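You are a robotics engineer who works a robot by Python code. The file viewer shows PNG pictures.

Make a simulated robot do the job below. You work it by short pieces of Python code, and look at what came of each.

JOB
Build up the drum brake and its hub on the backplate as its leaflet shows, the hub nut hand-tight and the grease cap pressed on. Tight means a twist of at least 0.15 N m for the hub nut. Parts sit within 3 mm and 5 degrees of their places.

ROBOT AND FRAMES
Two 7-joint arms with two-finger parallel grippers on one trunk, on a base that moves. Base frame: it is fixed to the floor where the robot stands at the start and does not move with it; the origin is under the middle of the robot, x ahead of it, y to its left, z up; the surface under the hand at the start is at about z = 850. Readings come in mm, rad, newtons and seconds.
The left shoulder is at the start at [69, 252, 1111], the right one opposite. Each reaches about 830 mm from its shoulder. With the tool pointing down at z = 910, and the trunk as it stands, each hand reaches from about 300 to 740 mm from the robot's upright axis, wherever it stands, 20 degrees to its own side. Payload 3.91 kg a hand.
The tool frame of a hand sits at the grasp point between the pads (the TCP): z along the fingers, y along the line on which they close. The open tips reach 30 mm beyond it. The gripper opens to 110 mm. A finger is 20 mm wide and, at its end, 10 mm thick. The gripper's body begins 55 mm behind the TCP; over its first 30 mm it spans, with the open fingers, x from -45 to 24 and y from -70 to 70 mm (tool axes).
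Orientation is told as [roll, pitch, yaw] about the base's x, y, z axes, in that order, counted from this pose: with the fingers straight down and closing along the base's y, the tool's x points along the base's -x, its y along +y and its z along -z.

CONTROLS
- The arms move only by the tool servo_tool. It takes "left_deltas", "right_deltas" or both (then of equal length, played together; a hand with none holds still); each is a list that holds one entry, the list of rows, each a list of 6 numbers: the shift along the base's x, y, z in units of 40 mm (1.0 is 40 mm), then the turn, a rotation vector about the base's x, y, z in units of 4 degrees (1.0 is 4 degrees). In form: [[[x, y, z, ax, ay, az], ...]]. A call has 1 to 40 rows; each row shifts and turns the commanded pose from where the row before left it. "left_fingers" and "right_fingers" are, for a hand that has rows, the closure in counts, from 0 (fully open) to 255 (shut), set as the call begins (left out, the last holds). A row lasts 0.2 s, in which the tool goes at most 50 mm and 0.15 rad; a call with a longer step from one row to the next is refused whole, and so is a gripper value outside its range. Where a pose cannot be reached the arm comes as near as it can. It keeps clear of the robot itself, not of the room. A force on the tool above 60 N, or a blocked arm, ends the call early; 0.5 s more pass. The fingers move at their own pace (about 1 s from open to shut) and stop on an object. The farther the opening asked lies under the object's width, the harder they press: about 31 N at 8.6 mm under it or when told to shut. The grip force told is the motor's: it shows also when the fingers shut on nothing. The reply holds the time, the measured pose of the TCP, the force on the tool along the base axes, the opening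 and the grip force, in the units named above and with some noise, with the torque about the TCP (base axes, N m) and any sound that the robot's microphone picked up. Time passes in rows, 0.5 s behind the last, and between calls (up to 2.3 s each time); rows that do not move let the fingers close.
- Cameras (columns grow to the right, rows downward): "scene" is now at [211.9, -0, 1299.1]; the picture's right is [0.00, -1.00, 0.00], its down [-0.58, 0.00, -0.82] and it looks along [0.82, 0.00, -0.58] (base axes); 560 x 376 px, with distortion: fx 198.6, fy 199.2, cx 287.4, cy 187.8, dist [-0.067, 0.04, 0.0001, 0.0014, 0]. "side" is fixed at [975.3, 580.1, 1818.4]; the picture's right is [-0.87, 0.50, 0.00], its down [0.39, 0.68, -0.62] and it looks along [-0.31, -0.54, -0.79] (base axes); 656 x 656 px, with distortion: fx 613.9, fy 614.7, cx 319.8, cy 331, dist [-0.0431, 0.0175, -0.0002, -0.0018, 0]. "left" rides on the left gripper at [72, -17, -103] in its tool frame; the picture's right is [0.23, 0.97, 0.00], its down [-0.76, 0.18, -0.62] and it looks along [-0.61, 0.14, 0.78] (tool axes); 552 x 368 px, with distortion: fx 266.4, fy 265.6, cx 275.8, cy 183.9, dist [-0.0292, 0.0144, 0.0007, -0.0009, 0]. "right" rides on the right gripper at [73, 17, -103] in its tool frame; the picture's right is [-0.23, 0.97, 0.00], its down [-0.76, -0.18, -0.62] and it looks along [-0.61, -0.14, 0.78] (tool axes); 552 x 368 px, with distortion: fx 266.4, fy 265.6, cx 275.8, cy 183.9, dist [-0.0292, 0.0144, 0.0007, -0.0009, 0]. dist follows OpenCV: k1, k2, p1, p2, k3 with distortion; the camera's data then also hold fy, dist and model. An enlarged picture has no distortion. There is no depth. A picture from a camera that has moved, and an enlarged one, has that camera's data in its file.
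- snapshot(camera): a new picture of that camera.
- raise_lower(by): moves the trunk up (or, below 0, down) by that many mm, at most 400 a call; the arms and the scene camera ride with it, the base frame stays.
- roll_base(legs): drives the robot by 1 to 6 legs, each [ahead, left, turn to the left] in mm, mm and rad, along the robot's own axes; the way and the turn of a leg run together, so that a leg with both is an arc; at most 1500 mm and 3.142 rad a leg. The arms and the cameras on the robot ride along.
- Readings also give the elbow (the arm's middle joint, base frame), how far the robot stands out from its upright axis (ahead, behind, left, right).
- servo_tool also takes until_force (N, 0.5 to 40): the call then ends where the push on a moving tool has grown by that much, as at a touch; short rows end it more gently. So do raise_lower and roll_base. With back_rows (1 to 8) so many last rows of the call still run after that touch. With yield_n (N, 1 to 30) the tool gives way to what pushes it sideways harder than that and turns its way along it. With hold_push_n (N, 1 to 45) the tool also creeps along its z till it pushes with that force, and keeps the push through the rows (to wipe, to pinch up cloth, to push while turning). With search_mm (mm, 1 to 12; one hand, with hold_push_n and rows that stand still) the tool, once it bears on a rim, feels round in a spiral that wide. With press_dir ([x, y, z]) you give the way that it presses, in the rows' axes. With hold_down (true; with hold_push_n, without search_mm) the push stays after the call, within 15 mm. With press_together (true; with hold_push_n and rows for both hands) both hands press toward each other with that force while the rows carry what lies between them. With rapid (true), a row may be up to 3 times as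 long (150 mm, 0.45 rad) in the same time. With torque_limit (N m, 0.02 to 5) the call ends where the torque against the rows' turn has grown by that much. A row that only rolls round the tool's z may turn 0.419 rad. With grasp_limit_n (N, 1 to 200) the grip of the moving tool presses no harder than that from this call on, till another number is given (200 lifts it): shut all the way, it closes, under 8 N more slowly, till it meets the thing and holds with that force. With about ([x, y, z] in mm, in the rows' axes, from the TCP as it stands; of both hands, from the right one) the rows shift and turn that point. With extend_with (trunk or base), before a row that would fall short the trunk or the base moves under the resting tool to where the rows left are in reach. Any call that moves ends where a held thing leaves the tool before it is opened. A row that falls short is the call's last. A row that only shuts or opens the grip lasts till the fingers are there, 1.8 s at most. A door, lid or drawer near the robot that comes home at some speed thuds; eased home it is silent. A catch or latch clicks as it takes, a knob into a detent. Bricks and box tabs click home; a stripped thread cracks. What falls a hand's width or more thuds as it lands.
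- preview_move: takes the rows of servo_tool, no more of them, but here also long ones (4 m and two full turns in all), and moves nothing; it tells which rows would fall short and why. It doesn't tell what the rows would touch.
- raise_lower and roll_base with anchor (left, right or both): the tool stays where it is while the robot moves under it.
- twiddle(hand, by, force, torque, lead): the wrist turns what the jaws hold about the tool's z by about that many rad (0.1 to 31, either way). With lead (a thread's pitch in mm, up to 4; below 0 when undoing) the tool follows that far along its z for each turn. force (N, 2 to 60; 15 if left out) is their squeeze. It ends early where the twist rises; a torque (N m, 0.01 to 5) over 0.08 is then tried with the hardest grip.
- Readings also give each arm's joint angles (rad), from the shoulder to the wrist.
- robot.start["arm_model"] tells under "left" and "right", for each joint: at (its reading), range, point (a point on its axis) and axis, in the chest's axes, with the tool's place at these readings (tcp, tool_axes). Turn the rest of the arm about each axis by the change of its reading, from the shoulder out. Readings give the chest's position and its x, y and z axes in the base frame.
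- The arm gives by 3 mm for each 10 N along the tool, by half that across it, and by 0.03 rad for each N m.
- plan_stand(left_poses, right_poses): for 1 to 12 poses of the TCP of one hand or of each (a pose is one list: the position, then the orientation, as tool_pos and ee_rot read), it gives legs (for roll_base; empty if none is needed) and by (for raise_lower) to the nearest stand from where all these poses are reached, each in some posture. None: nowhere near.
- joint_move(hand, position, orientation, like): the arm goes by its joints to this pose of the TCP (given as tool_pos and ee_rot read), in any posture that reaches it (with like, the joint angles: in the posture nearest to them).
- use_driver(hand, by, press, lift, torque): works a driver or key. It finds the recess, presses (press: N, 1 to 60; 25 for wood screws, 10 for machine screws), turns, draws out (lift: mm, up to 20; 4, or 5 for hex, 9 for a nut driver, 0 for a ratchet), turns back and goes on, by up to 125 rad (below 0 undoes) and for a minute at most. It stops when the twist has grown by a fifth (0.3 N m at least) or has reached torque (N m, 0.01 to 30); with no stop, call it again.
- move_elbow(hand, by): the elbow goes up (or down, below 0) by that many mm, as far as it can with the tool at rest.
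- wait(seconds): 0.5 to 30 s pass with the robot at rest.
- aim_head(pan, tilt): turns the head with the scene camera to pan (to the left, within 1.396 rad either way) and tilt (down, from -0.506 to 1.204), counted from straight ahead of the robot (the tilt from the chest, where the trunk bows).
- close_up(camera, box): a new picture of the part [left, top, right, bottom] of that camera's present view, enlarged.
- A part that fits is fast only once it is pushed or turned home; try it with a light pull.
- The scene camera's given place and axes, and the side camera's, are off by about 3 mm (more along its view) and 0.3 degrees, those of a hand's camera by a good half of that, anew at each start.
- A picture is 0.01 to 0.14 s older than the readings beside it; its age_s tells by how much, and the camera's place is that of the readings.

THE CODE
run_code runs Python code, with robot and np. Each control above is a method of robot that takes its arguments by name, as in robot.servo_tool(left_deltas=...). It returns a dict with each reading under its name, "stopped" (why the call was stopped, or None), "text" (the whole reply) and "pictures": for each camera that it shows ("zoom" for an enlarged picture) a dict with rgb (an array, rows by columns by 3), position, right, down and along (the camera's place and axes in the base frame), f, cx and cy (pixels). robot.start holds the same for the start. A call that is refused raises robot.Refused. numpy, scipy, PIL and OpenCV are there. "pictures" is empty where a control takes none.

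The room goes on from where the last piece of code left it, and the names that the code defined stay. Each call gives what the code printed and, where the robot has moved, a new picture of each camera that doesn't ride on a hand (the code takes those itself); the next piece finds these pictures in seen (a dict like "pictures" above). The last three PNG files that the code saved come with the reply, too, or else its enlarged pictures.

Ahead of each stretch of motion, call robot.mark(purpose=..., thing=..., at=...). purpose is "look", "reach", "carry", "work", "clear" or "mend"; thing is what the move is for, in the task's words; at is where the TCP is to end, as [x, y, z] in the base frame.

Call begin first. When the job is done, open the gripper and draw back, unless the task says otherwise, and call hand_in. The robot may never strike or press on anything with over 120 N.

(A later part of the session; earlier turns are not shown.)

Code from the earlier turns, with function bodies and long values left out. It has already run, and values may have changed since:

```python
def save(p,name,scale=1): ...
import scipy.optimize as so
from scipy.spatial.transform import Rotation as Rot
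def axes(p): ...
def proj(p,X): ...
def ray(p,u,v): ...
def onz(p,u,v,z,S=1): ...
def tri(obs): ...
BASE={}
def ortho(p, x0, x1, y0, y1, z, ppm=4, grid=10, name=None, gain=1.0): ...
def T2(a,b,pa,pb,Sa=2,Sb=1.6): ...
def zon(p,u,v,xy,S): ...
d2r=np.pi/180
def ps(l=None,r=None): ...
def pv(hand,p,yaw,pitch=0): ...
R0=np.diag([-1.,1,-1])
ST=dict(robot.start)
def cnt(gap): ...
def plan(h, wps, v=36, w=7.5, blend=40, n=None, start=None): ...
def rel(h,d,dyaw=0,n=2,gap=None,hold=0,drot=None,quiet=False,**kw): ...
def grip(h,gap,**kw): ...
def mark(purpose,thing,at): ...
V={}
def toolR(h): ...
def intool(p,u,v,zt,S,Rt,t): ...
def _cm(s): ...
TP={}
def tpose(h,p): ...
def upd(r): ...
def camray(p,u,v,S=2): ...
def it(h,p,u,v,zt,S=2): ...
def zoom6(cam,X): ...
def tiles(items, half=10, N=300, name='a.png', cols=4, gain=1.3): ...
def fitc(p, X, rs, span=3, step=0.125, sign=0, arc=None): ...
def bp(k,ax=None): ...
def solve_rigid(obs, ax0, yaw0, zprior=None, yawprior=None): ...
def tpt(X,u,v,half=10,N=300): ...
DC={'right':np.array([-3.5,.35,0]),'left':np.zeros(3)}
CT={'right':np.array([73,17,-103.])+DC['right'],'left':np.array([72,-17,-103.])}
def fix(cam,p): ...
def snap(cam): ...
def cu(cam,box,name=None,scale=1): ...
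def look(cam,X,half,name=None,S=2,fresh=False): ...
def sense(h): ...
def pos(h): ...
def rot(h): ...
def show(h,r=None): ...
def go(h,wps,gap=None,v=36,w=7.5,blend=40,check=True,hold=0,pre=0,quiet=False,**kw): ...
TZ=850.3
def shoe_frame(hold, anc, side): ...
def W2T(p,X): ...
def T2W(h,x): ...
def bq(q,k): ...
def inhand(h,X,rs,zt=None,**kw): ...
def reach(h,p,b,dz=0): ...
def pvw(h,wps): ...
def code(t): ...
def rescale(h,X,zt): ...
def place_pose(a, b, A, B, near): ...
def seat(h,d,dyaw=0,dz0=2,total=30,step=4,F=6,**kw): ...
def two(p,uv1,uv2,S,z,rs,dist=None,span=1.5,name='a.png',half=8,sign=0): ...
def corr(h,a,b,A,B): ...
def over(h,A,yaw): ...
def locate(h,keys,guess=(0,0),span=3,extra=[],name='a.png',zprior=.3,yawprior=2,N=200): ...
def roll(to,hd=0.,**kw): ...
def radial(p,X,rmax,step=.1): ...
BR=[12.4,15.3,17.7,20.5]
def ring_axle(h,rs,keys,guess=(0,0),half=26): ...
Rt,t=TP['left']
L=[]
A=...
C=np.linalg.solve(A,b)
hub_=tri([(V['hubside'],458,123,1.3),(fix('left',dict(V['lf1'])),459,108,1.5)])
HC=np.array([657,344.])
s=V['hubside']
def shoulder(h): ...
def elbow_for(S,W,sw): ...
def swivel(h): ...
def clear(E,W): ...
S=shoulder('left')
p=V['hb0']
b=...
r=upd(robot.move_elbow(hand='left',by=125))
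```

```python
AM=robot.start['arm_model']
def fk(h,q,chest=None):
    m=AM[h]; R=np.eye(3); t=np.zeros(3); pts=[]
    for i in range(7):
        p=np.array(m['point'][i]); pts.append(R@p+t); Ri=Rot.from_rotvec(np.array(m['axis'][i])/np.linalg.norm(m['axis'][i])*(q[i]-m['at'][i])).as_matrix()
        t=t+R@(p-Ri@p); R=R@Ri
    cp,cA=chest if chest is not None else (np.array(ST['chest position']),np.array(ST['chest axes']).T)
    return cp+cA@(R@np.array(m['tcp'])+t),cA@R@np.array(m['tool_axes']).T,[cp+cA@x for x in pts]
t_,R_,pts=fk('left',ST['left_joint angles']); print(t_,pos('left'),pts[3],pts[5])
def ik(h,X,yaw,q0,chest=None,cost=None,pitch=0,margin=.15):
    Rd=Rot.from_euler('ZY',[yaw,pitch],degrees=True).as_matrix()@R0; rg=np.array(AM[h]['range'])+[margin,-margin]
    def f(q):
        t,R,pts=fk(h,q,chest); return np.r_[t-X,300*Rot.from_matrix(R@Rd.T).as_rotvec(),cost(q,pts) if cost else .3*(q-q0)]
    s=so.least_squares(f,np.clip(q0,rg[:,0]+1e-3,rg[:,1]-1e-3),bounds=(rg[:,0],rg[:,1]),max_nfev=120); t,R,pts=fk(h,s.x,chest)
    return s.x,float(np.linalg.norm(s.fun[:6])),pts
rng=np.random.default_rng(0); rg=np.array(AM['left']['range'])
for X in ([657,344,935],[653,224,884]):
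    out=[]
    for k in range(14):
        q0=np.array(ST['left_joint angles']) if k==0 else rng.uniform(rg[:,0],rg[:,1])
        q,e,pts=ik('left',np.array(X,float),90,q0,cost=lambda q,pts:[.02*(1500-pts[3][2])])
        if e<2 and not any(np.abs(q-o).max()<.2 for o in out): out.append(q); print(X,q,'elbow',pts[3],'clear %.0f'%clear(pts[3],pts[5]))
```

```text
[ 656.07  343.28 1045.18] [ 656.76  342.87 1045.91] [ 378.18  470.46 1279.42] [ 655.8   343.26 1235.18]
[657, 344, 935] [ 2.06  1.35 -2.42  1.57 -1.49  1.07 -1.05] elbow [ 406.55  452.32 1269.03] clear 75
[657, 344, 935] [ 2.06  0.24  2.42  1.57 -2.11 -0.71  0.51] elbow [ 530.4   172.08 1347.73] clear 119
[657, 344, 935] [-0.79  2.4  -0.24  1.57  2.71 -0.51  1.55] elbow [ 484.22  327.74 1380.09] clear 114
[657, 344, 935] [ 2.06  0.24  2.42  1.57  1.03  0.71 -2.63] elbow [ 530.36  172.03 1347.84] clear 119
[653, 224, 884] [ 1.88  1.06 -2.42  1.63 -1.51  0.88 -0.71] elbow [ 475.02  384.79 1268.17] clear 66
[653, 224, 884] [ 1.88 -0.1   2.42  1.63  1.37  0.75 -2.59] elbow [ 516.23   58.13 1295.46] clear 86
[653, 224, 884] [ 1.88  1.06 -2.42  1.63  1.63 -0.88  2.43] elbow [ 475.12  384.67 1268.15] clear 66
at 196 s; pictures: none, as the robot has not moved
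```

```python
def chest_at(b,pitch=9.0,z=1257.2,dx=-7):
    R=Rot.from_euler('ZY',[b[2],pitch],degrees=True).as_matrix(); return np.array([b[0],b[1],z])+Rot.from_euler('z',b[2],degrees=True).apply([dx,2,0]),R
def clear2(pts): return min(clear(pts[3],pts[5]),clear(pts[1],pts[3]))
qa=np.array([2.0,1.2,-2.4,1.6,-1.5,1.0,-.9]); qb=np.array([-.79,2.4,-.24,1.57,-.43,.51,-1.59])
up=lambda q,pts:[.02*(1500-pts[3][2])]
for b in [(115,-52,-20),(115,-52,-35),(140,0,-20),(140,50,-20),(140,100,-20),(140,150,-20),(170,50,-10),(170,100,-10),(170,150,-10),(200,50,0),(200,120,0),(170,100,-20),(170,100,-30),(170,170,-30)]:
    o=[]
    for X in ([657,344,935],[653,224,884]):
        for q0 in (qa,qb):
            q,e,pts=ik('left',np.array(X,float),90,q0,chest_at(b),cost=up); o.append('%4.0f'%clear2(pts) if e<2 else '   -')
    print(b,'hub: now/flipped',o[:2],' b2:',o[2:])
```

```text
(115, -52, -20) hub: now/flipped ['  73', ' 115']  b2: ['  66', '  93']
(115, -52, -35) hub: now/flipped [' 124', ' 124']  b2: [' 112', ' 112']
(140, 0, -20) hub: now/flipped ['  79', ' 119']  b2: ['  81', ' 100']
(140, 50, -20) hub: now/flipped ['  89', ' 119']  b2: ['  90', '   -']
(140, 100, -20) hub: now/flipped [' 100', ' 120']  b2: ['  97', '   -']
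(140, 150, -20) hub: now/flipped [' 109', ' 120']  b2: [' 101', '   -']
(170, 50, -10) hub: now/flipped ['  96', ' 113']  b2: ['  90', '   -']
(170, 100, -10) hub: now/flipped [' 105', ' 112']  b2: ['  96', '   -']
(170, 150, -10) hub: now/flipped [' 111', '   -']  b2: ['  99', '   -']
(200, 50, 0) hub: now/flipped [' 100', '   -']  b2: ['  88', '   -']
(200, 120, 0) hub: now/flipped [' 109', '   -']  b2: ['  94', '   -']
(170, 100, -20) hub: now/flipped [' 103', ' 124']  b2: [' 107', '   -']
(170, 100, -30) hub: now/flipped ['  89', ' 129']  b2: [' 114', ' 121']
(170, 170, -30) hub: now/flipped [' 116', ' 129']  b2: [' 122', '   -']
at 196 s; pictures: none, as the robot has not moved
```

```python
b=(128,110,-25)
for X in ([657,344,935],[653,224,884],[460,-127,990]):
    q,e,pts=ik('left',np.array(X,float),90,qa,chest_at(b),cost=up); print(X,e,q,pts[3],clear2(pts))
r=roll(b[:2],hd=-5*d2r,anchor='left'); show('left',r); print(swivel('left'),ST['left_joint angles'])
r=upd(robot.move_elbow(hand='left',by=120)); show('left',r); print(swivel('left'),ST['left_joint angles'])
print(pvw('left',[(657,344,930,90)])); print(pvw('left',[(657,344,1230,90),(460,-127,1200,90),(460,-127,985,90)]))
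```

```text
[657, 344, 935] 0.039453422703531936 [ 2.08  1.23 -2.42  1.86 -1.6   1.05 -0.54] [ 495.15  557.13 1278.65] 97.51546878938525
[653, 224, 884] 0.05234983107556706 [ 1.91  0.82 -2.42  1.74 -1.56  0.85 -0.27] [ 563.51  439.35 1276.18] 99.09241151642416
[460, -127, 990] 0.0761172980874078 [ 2.17 -0.25 -2.34  1.48 -0.88  0.84  0.14] [ 471.08  115.92 1370.21] 187.84143278913461
base [137.8, 107.7, -0.435] None {}
left pos [ 656.01  339.92 1043.69] (cam-read [ 1.22 -0.36 -1.23] ) rp [-0.06  0.09] yaw 90.13 F [0.8, 0.1, -0.3] T [0.01, -0.01, 0.01] gap 66.2 grip 0.1 elbow [471.7, 578.1, 1297.9] q7 -0.56
12.333327391018349 [2.283, 1.316, -2.33, 1.951, -1.508, 1.344, -0.559]
left pos [ 656.17  340.24 1043.71] (cam-read [ 1.14 -0.33 -1.18] ) rp [-0.06  0.14] yaw 90.13 F [0.4, -0.3, -0.1] T [0.0, -0.01, 0.01] gap 66.2 grip 0.1 elbow [473.2, 575.9, 1318.6] q7 -0.56
   {'left hand out of reach, approached as far as the arm can': 'row 1'}
17.23850369332365 [2.459, 1.272, -2.534, 1.958, -1.464, 1.279, -0.564]
every row is in reach
every row is in reach
at 201 s; pictures: scene, side
```

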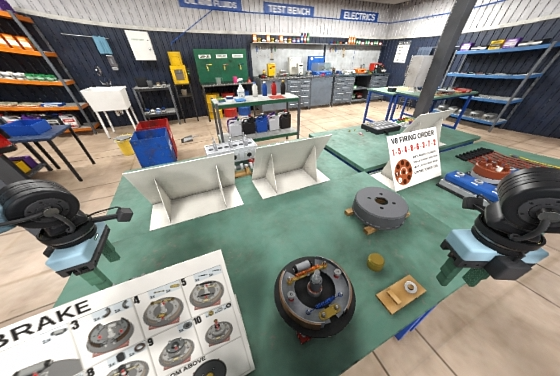

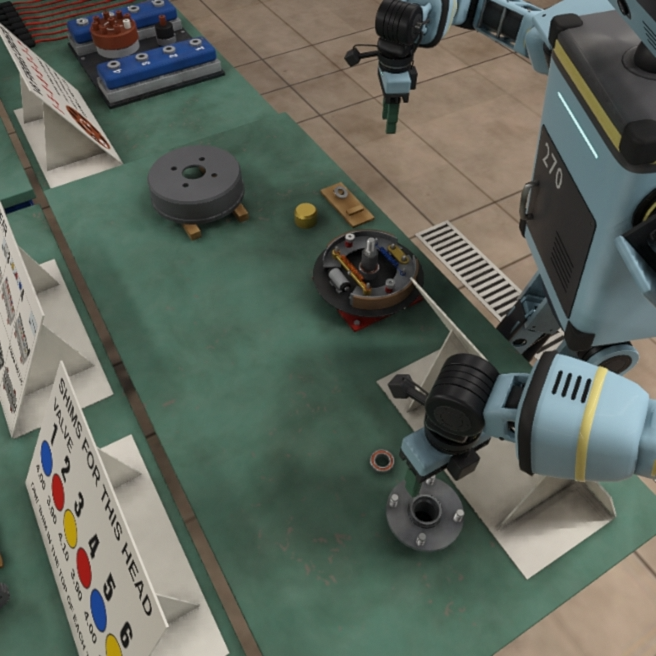

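```python
def clr(h='left'):
    t_,R_,pts=fk(h,ST[h+'_joint angles']); print('clearance of the arm axis %.0f'%clear2(pts),'swivel %.0f'%swivel(h),np.array(ST[h+'_joint angles']))
r=go('left',[(657,344,972,90.9)],v=22); clr()
p=V['hb1']=look('left',(657,344,911),38,'b.png',1.6)
HR=[20.9,24]
Xc,_=fitc(p,(657,344,911),HR,span=4,step=.15); print(Xc-TP['left'][1]); tiles([('hub',p,Xc,HR+[28.5]),('step',p,Xc-[0,0,7],[28.5])],half=34,N=380,gain=1.8)
```

```text
left pos [657.23 344.16 971.96] (cam-read [ 1.85 -1.68 -0.29] ) rp [-0.02  0.05] yaw 91.01 F [0.5, 0.7, -0.1] T [-0.02, 0.0, 0.03] gap 66.2 grip 0.0 elbow [483.8, 570.0, 1278.3] q7 -0.54
clearance of the arm axis 112 swivel 18 [ 2.01  1.3  -2.25  1.9  -1.61  1.19 -0.54]
[ -0.4    0.38 -60.81]
at 202 s; pictures: scene, side, b.png, a.png
```

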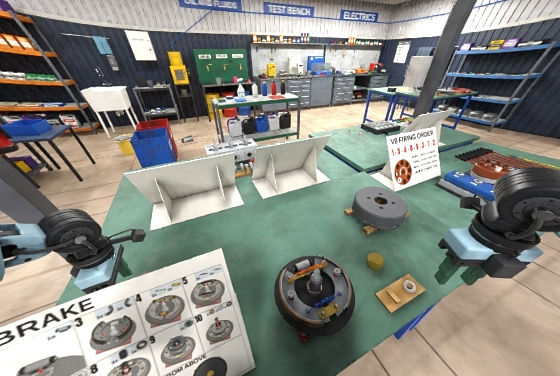

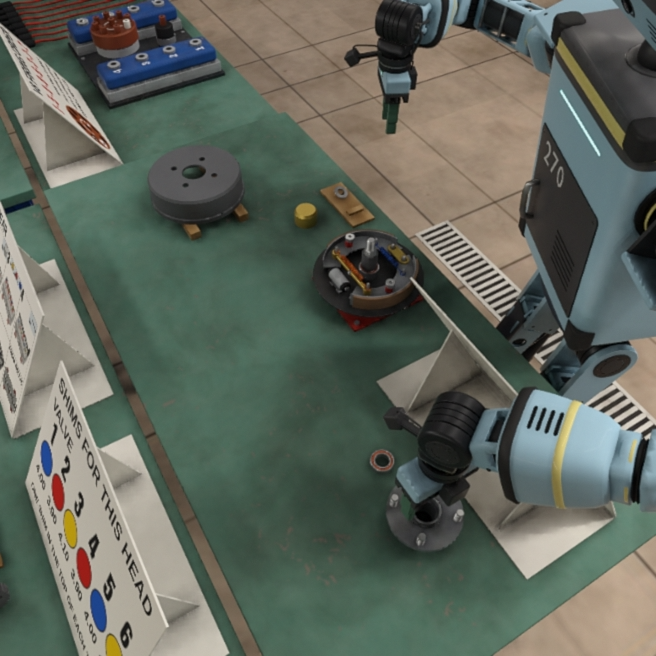

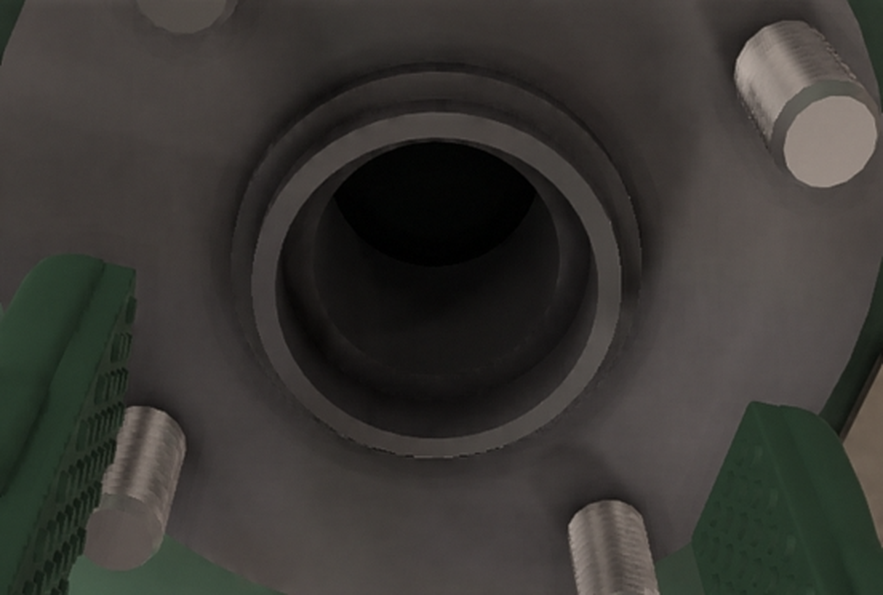

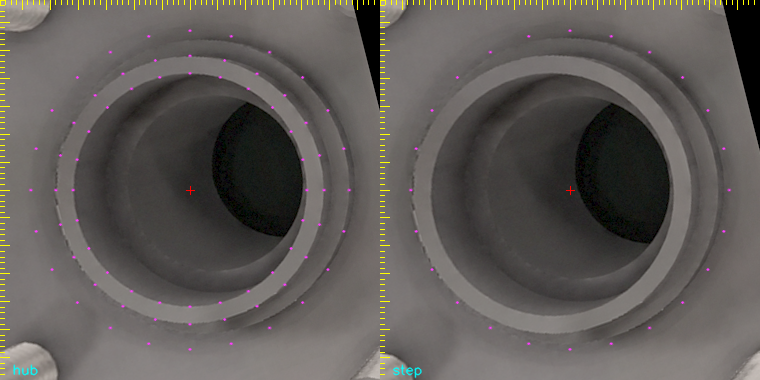

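```python
d=Xc-TP['left'][1]
r=rel('left',[d[0],d[1],-32],n=3,quiet=True)
r=rel('left',[0,0,-13],n=7,until_force=2.5); clr()
r=grip('left',0,grasp_limit_n=200)
zt=pos('left')[2]-911
W=T2W('left',[0,0,zt]); p=look('left',W,34,'b.png',1.4); W,_=fitc(p,W,HR,span=4,step=.15); IH={'A':W2T(p,W)}; print(IH,radial(p,W,30))
```

```text
left pos [657.35 344.61 931.32] (cam-read [ 2.51 -0.79 -0.16] ) rp [-0.01 -0.  ] yaw 90.98 F [-0.8, -0.4, 0.2] T [0.0, 0.02, 0.04] gap 66.2 grip 0.2 elbow [487.2, 569.7, 1255.4] q7 -0.53
  STOPPED: stopped in row 7 (left hand): the force on the tool changed by as much as was asked; the commanded pose now li
clearance of the arm axis 86 swivel 18 [ 1.78  1.28 -2.11  1.85 -1.68  1.13 -0.53]
left pos [657.46 344.6  931.32] (cam-read [ 2.52 -0.8  -0.17] ) rp [-0.02  0.  ] yaw 90.99 F [-0.1, -0.5, 0.5] T [0.02, -0.01, 0.01] gap 54.3 grip 30.9 elbow [487.2, 569.7, 1255.4] q7 -0.53
   {'left_mean force': [0.15, -0.03, 0.26]}
{'A': array([-0.29, -0.31, 20.32])} [20.7, 23.8]
at 206 s; pictures: scene, side, b.png
```

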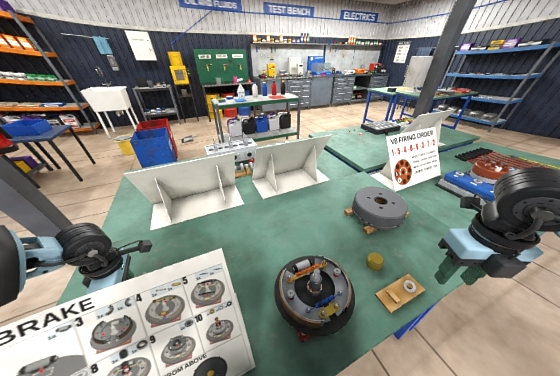

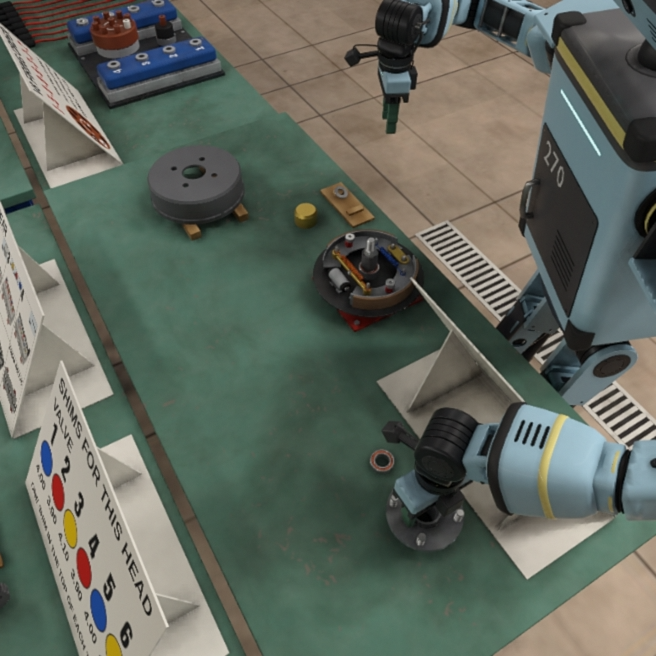

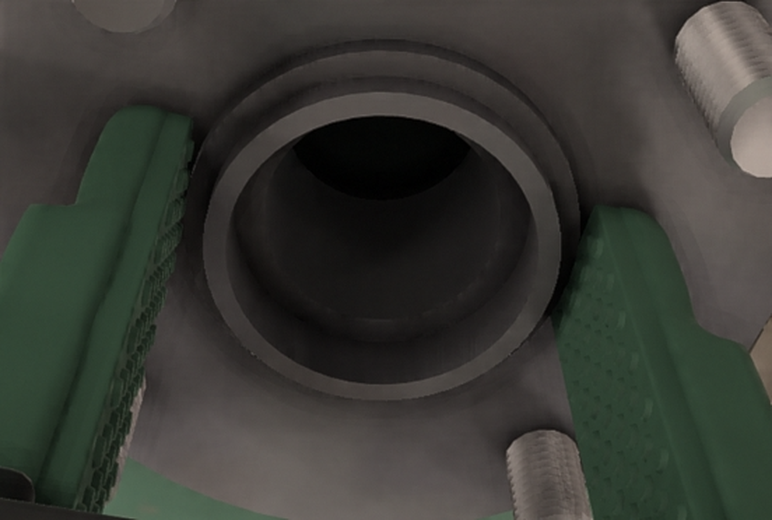

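```python
mark('carry','hub',(459.6,-127.2,990))
r=go('left',[(657.5,344.6,951,91)],v=8,hold=2)
W=T2W('left',IH['A']); p=look('left',W,34,None); W,_=fitc(p,W,HR,span=4,step=.15); print(W2T(p,W)-IH['A'],radial(p,W,30))
look('side',(657,344,920),90,'b.png',1)
```

```text
left pos [656.38 345.59 951.51] (cam-read [ 1.96 -1.61 -0.59] ) rp [0.04 0.06] yaw 90.97 F [-0.4, 0.0, -11.1] T [-0.04, -0.01, -0.04] gap 54.3 grip 30.8 elbow [479.8, 571.4, 1258.6] q7 -0.53
   {'left_mean force': [0.39, 0.0, -11.89]}
[ 0.   -0.15 -0.  ] [20.7, 23.8]
at 208 s; pictures: scene, side, b.png
```

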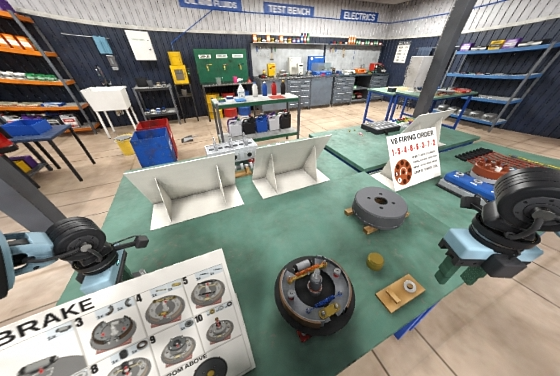

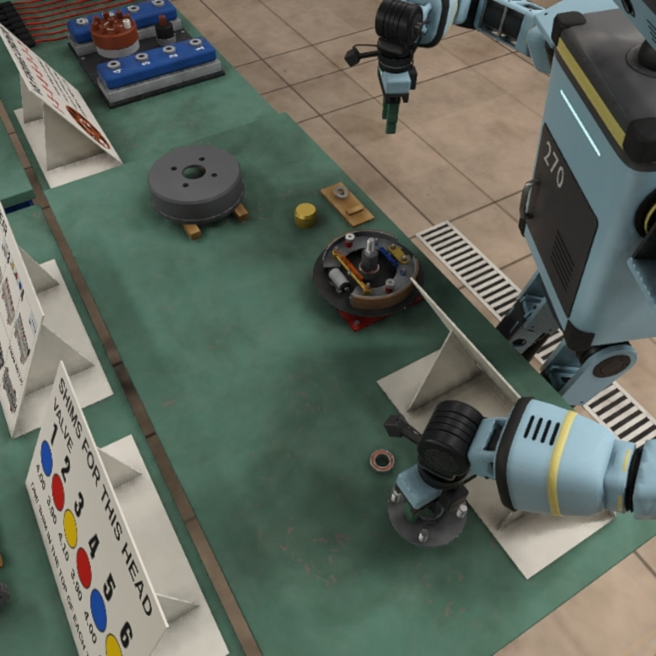

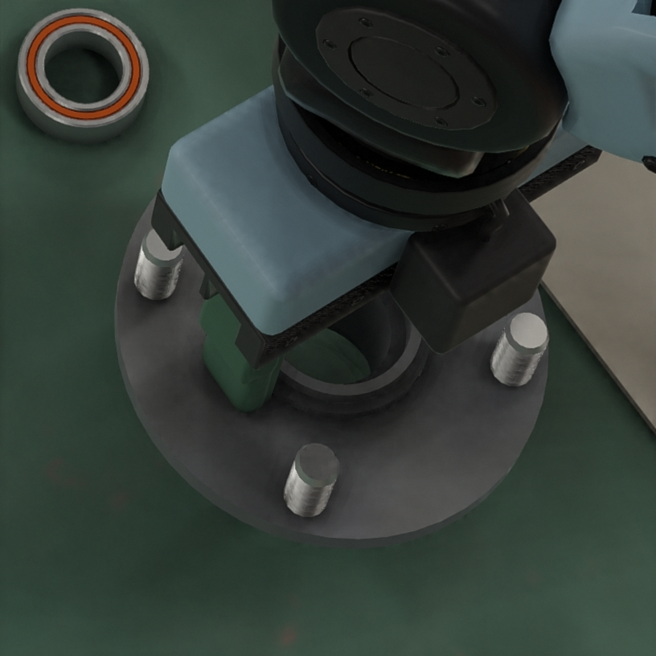

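```python
xy=over('left',bp('axle'),90.5)+[0,.5]
r=go('left',[(668,335,1045,91),(680,60,1085,90.5),(590,-110,1100,90.5),(*xy,1102,90.5),(*xy,1083,90.5)],v=26,blend=55); clr()
save(BASE['left'],'a.png',1.5)
V['s25']=look('side',bp((0,0,90)),120,'b.png',1.3)
```

```text
left pos [ 461.15 -128.16 1083.25] (cam-read [1.29 0.48 0.49] ) rp [ 0.14 -0.07] yaw 90.51 F [0.1, -0.9, -11.2] T [0.02, 0.0, 0.0] gap 54.3 grip 30.9 elbow [534.6, 167.8, 1322.1] q7 0.35
clearance of the arm axis 191 swivel 17 [ 1.95  0.   -1.77  1.52 -1.33  1.38  0.35]
at 214 s; pictures: scene, side, a.png, b.png
```

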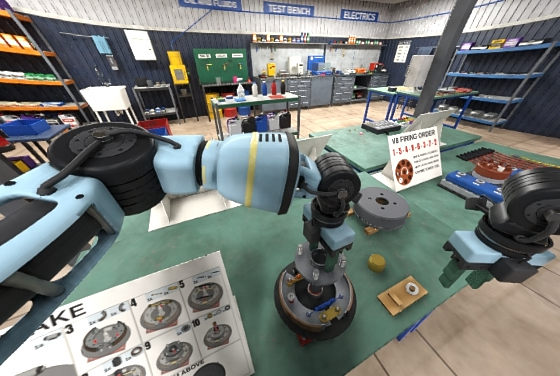

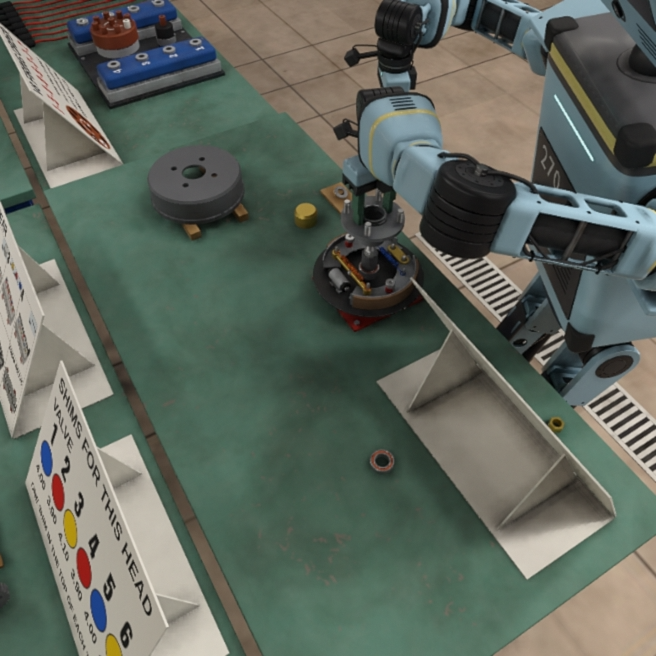

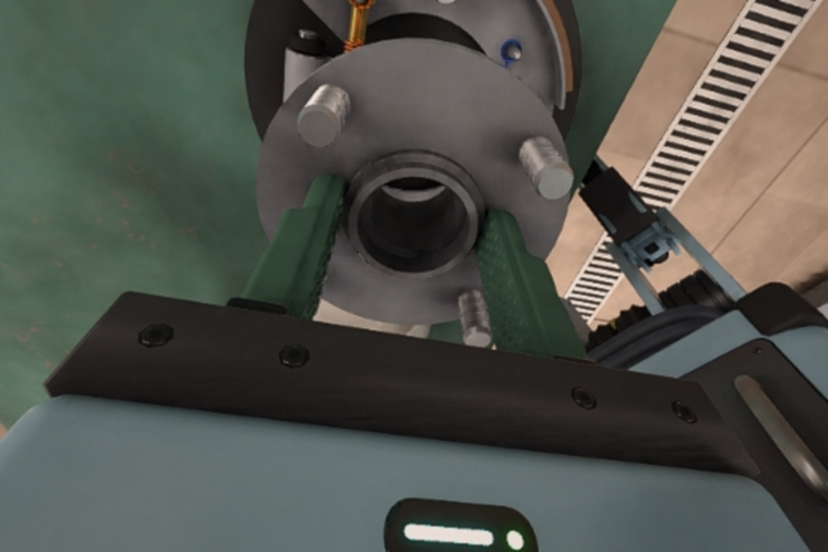

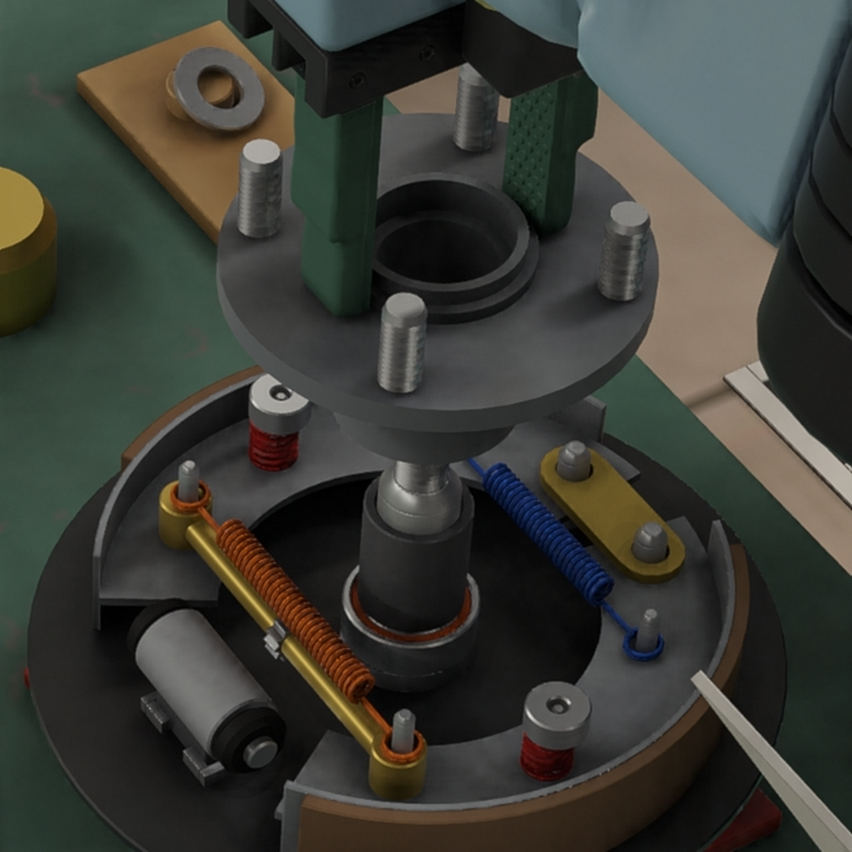

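```python
r=seat('left',(-1.2,.9),0,dz0=4,total=51,step=5,F=5); clr()
W=T2W('left',IH['A']); pa=look('left',W,34,None); aa,_=fitc(pa,W,HR,span=2,step=.15); print('slip',W2T(pa,aa)-IH['A'],aa)
X=bp('axle'); pz=zoom6('left',X); Xs,_=fitc(pz,X,[5.85],span=4,step=.1); print('axle',Xs,Xs-aa)
tiles([('hub',pa,aa,HR),('axle',pz,Xs,[5.85])],half=26,N=380,gain=1.8)
V['s26']=look('side',bp((0,0,70)),110,'b.png',1.3); V['c26']=look('scene',bp((0,0,70)),100,'c.png',1.7)
```

```text
left pos [ 458.34 -128.   1031.53] (cam-read [ 0.68 -0.61  1.25] ) rp [ 0.1  -0.02] yaw 90.54 F [-0.5, -0.2, -11.1] T [-0.01, -0.01, 0.04] gap 54.3 grip 31.3 elbow [534.8, 162.1, 1297.5] q7 0.37
  went down 51.7
clearance of the arm axis 157 swivel 18 [ 1.88 -0.02 -1.85  1.52 -1.4   1.3   0.37]
slip [ 0.   -0.15 -0.  ] [ 459.1  -127.97 1011.83]
axle [ 460.3 -127.2  994.3] [  1.2    0.77 -17.53]
at 217 s; pictures: scene, side, a.png, b.png, c.png
```

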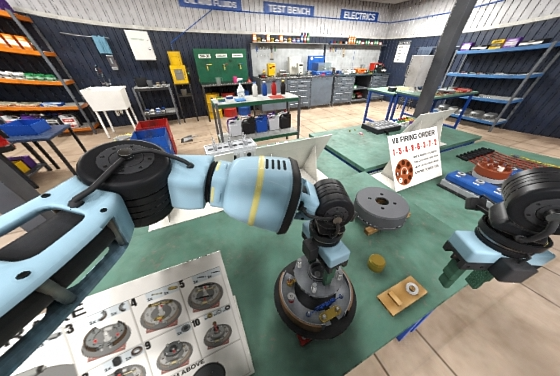

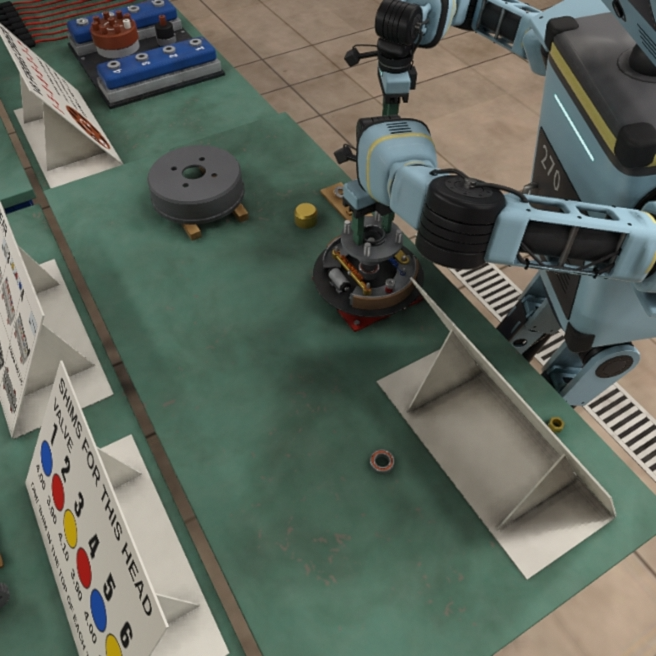

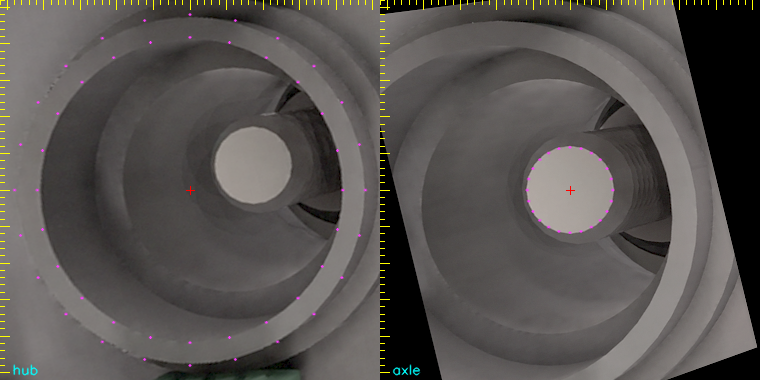

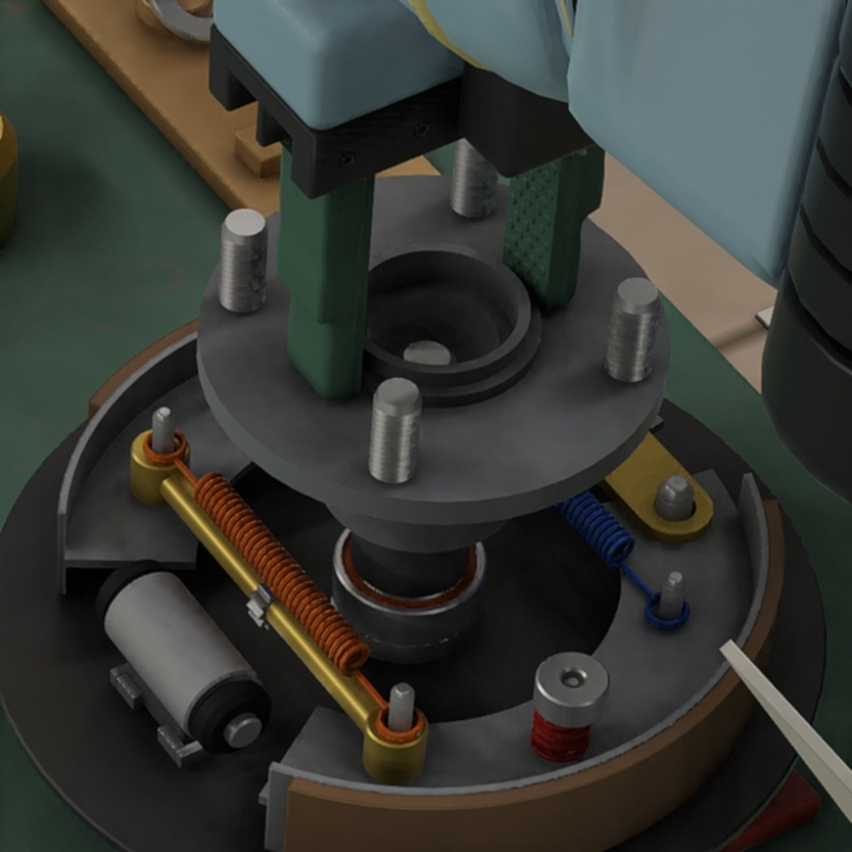

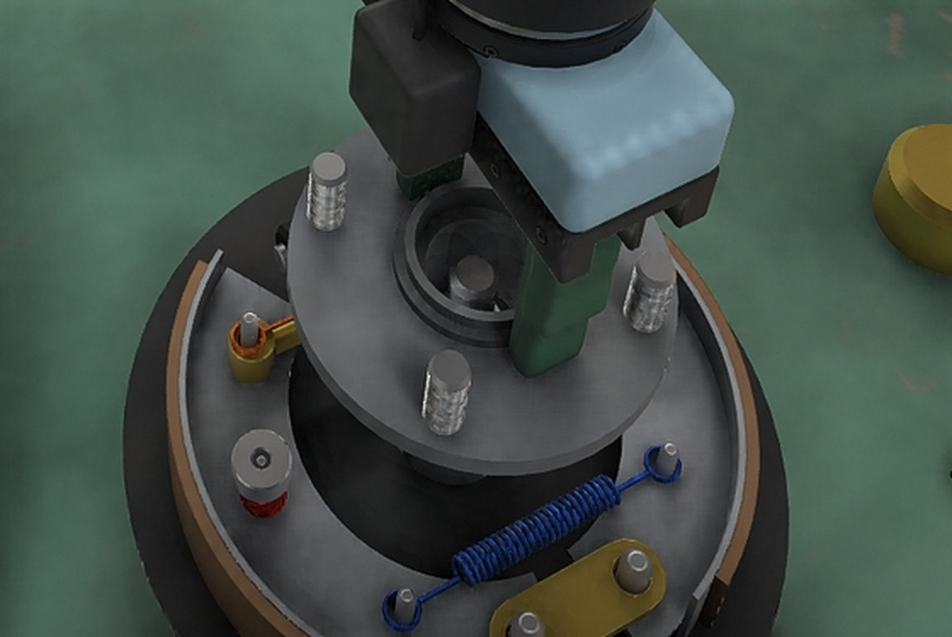

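```python
sv,cv_=V['s26'],V['c26']
def hubc(p,uvs,S,z):
    S4=np.array([fitc(p,onz(p,*uv,z,S),[4.7],span=1,step=.1)[0] for uv in uvs]); return (S4[0]+S4[1])/2,S4
res={}
for dz in (-19,-17.5,-16,-14.5):
    ht=994.3-dz
    a1=fitc(cv_,onz(cv_,473,272,994.3,1.7),[5.85],span=1,step=.1)[0]; h1=fitc(cv_,np.r_[a1[:2],ht],[20.7,23.7],span=4,step=.15)[0]
    a2=fitc(sv,onz(sv,428,357,994.3,1.3),[5.85],span=1.5,step=.1,arc=np.arange(170,310,5))[0]; h2=fitc(sv,np.r_[a2[:2],ht],[20.7,23.7],span=4,step=.15)[0]
    h3=fitc(pa,np.r_[aa[:2],ht],[20.7,23.7],span=4,step=.1)[0]
    print(dz,'scene',(a1-h1)[:2],'side',(a2-h2)[:2],'hand',(Xs-h3)[:2])
```

```text
-19 scene [ 2.7  -1.05] side [-0.3  -2.55] hand [1.   1.47]
-17.5 scene [ 1.95 -0.45] side [ 0.6  -1.35] hand [1.3  0.97]
-16 scene [1.35 0.15] side [1.65 0.  ] hand [1.7  0.17]
-14.5 scene [0.6 0.6] side [2.7 1.2] hand [ 1.8  -0.23]
at 217 s; pictures: none, as the robot has not moved
```

```python
r=seat('left',(1.55,.1),0,dz0=1,total=48,step=3.5,F=9); clr()
V['s27']=look('side',bp((0,0,50)),110,'b.png',1.2)
```

```text
left pos [ 460.43 -127.83  990.59] (cam-read [ 1.06 -1.26  0.78] ) rp [ 0.11 -0.03] yaw 90.47 F [0.7, -0.8, -10.6] T [-0.03, 0.01, 0.01] gap 54.3 grip 31.3 elbow [536.9, 156.9, 1269.7] q7 0.37
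  STOPPED: stopped in row 16 (left hand): the force on the tool changed by as much as was asked; the commanded pose now l
  went down 40.9
clearance of the arm axis 128 swivel 16 [ 1.81 -0.03 -1.9   1.5  -1.46  1.25  0.37]
at 221 s; pictures: scene, side, b.png
```

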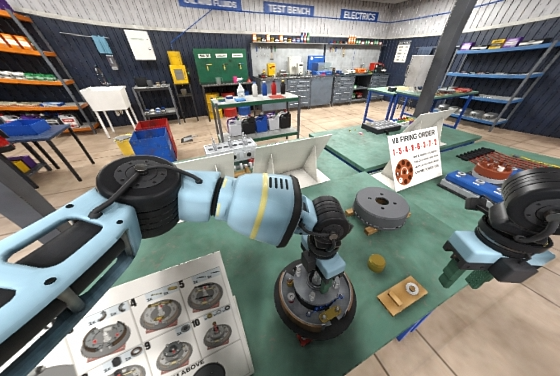

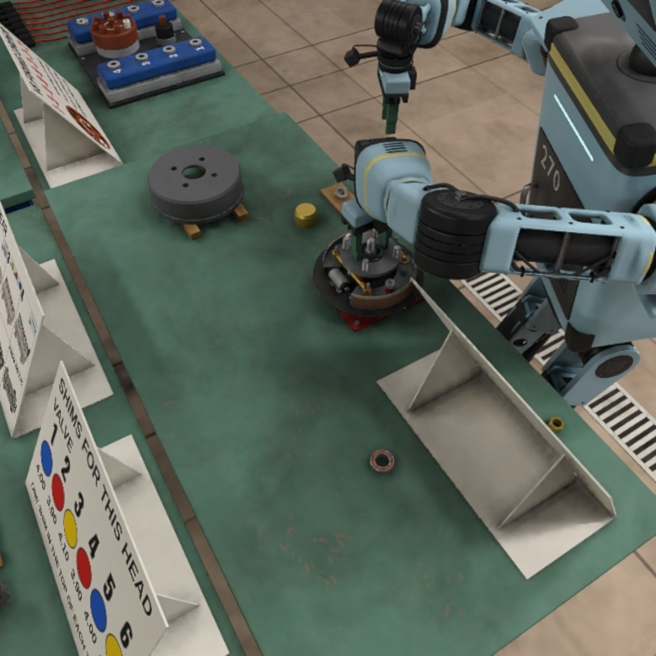

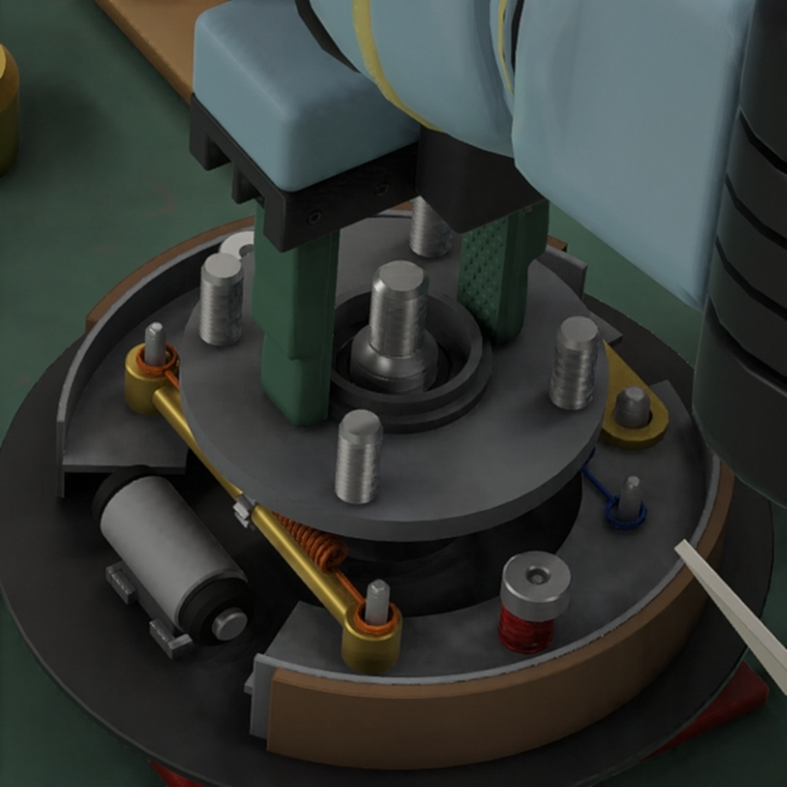

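```python
r=rel('left',[0,0,-2.5],n=3,hold=2)
W=T2W('left',IH['A']); pa=look('left',W,34,'b.png',1.4)
```

```text
left pos [ 460.19 -127.61  990.56] (cam-read [ 1.17 -1.22  0.73] ) rp [ 0.02 -0.02] yaw 90.54 F [-0.5, 1.0, -6.3] T [0.01, -0.07, -0.01] gap 54.3 grip 31.6 elbow [538.1, 159.1, 1274.8] q7 0.38
   {'left_mean force': [-0.15, 0.59, -6.31]}
at 222 s; pictures: scene, side, b.png
```

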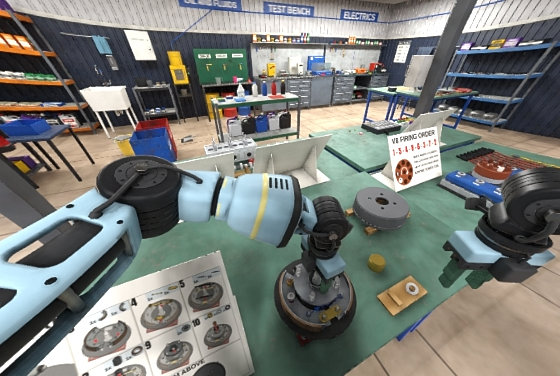

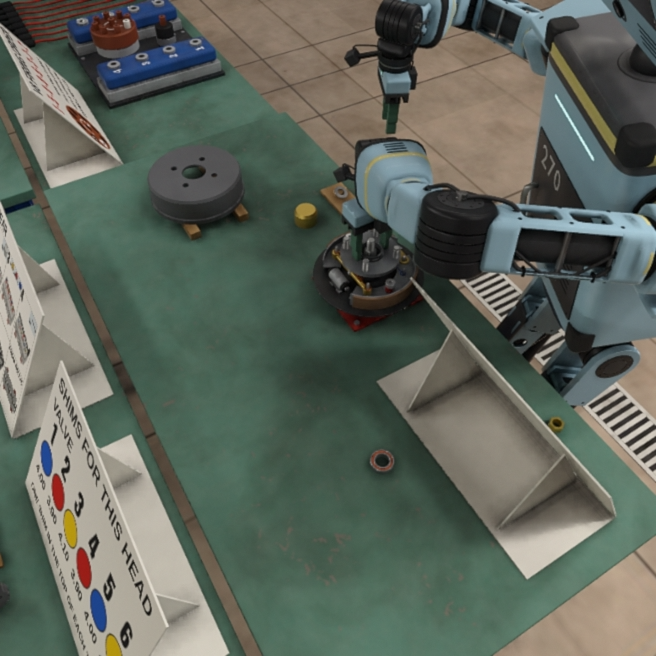

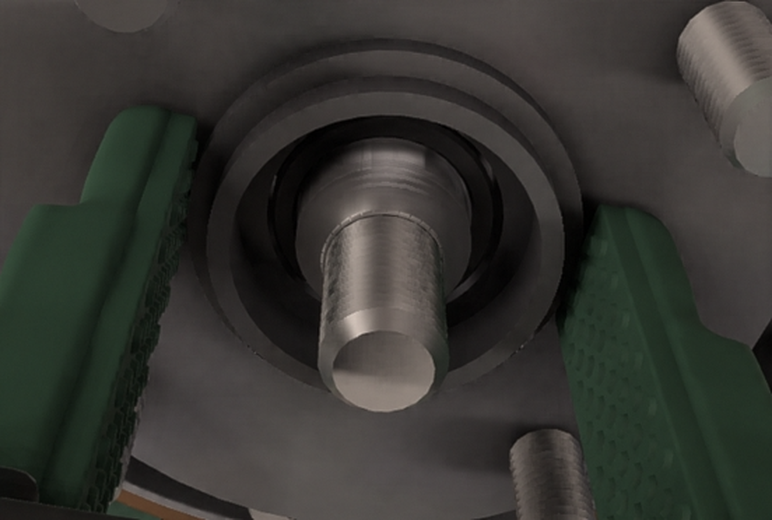

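```python
mark('clear','hub',(460,-127,1050))
r=grip('left',63,quiet=True)
mark('reach','outer bearing',(653,224,887.3))
p0=pos('left')
r=go('left',[(p0[0],p0[1],1075,90.5),(640,-20,1075,90),(655,224,1050,90),(653,224,1000,90)],blend=50); clr()
S=shoulder('left'); W=np.array([653,224,1077.]); print([(sw,round(clear(elbow_for(S,W,sw),W))) for sw in (15,25,30,35,40)])
r=upd(robot.move_elbow(hand='left',by=70)); show('left',r); clr()
V['s28']=look('side',bp((0,0,50)),110,'b.png',1.2)
```

```text
left pos [652.2  223.9  997.22] (cam-read [ 0.79 -0.39  0.84] ) rp [-0.02  0.04] yaw 90.07 F [0.1, 0.4, -0.6] T [-0.02, -0.01, 0.01] gap 63.2 grip 0.0 elbow [537.4, 497.3, 1276.6] q7 -0.28
clearance of the arm axis 134 swivel 14 [ 1.89  1.04 -2.    1.91 -1.58  1.28 -0.28]
[(15, 77), (25, 92), (30, 97), (35, 101), (40, 104)]
left pos [652.17 224.34 996.07] (cam-read [ 1.15 -0.32 -0.47] ) rp [0.01 0.02] yaw 90.13 F [0.2, 0.8, -0.1] T [0.0, -0.03, -0.02] gap 63.2 grip 0.0 elbow [544.3, 466.5, 1347.0] q7 -0.31
clearance of the arm axis 144 swivel 33 [ 2.25  0.88 -2.49  1.91 -1.39  1.   -0.31]
at 228 s; pictures: scene, side, b.png
```

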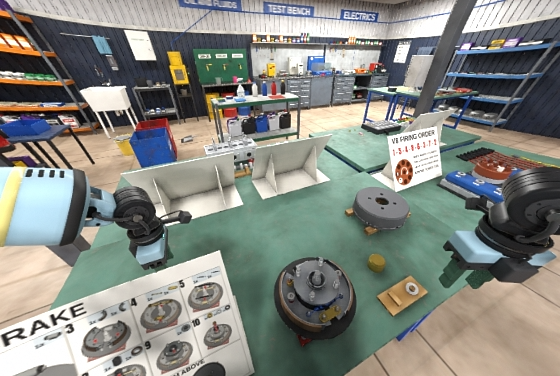

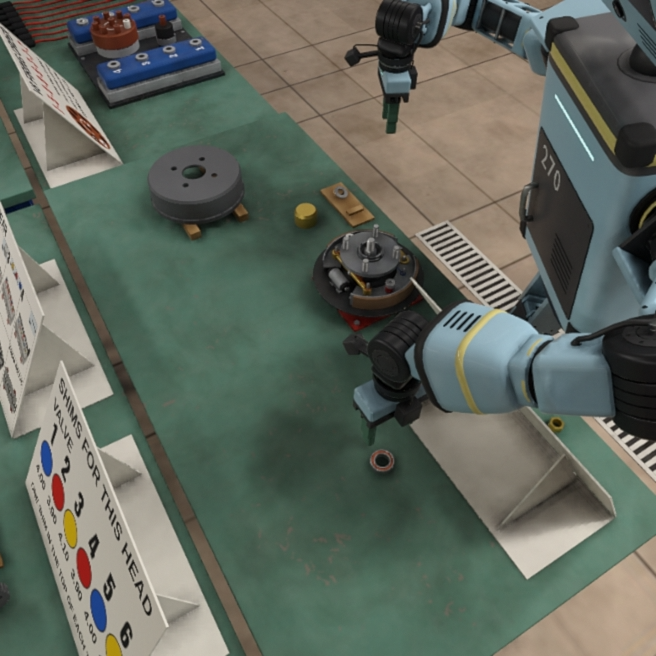

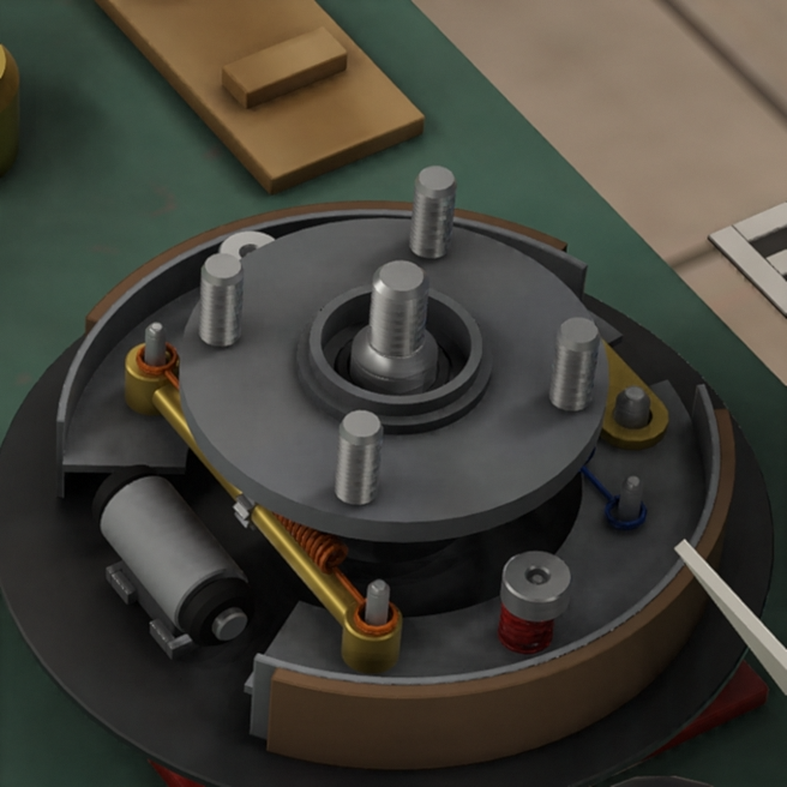

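```python
r=go('left',[(653,224,922,90)],v=22,gap=54,quiet=True); clr()
p=look('left',(653,224,862),30,None); Xc,_=fitc(p,[653,224,TZ+12],BR,span=4,step=.15); d=Xc-TP['left'][1]; print(d)
tiles([('b2',p,Xc,[12.4,20.5])],half=26,N=260)
t_,R_,pts=fk('left',ST['left_joint angles']); assert clear2(pts)>100
p0=pos('left'); r=go('left',[(p0[0]+d[0],p0[1]+d[1],887.0,90)],v=15); clr()
r=grip('left',0,grasp_limit_n=25)
zt=pos('left')[2]-(TZ+12)
X=T2W('left',[0,0,zt]); pz=look('left',X,26); X,_=fitc(pz,X,BR,span=3,step=.15); IH={'A':W2T(pz,X)}; print(IH,radial(pz,X,25))
```

```text
clearance of the arm axis 107 swivel 25 [ 1.89  0.94 -2.23  1.83 -1.61  1.03 -0.27]
[ -0.49  -0.44 -60.07]
left pos [652.34 225.08 887.1 ] (cam-read [ 1.67 -0.43  0.99] ) rp [-0.19  0.08] yaw 90.15 F [0.0, -0.1, 0.1] T [0.01, 0.03, -0.01] gap 53.9 grip 0.0 elbow [557.8, 468.6, 1246.1] q7 -0.25
clearance of the arm axis 90 swivel 24 [ 1.76  0.93 -2.18  1.78 -1.68  1.   -0.25]
left pos [652.31 225.02 887.23] (cam-read [ 1.62 -0.36  1.07] ) rp [-0.2   0.08] yaw 90.15 F [0.0, -0.5, -0.1] T [0.01, 0.03, 0.0] gap 40.1 grip 23.0 elbow [557.8, 468.6, 1246.1] q7 -0.25
   {'left_mean force': [-0.2, 0.24, -0.13]}
{'A': array([ 0.3 , -0.15, 24.93])} [12.4, 14.9, 17.2, 17.9, 20.4]
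at 232 s; pictures: scene, side, a.png
```

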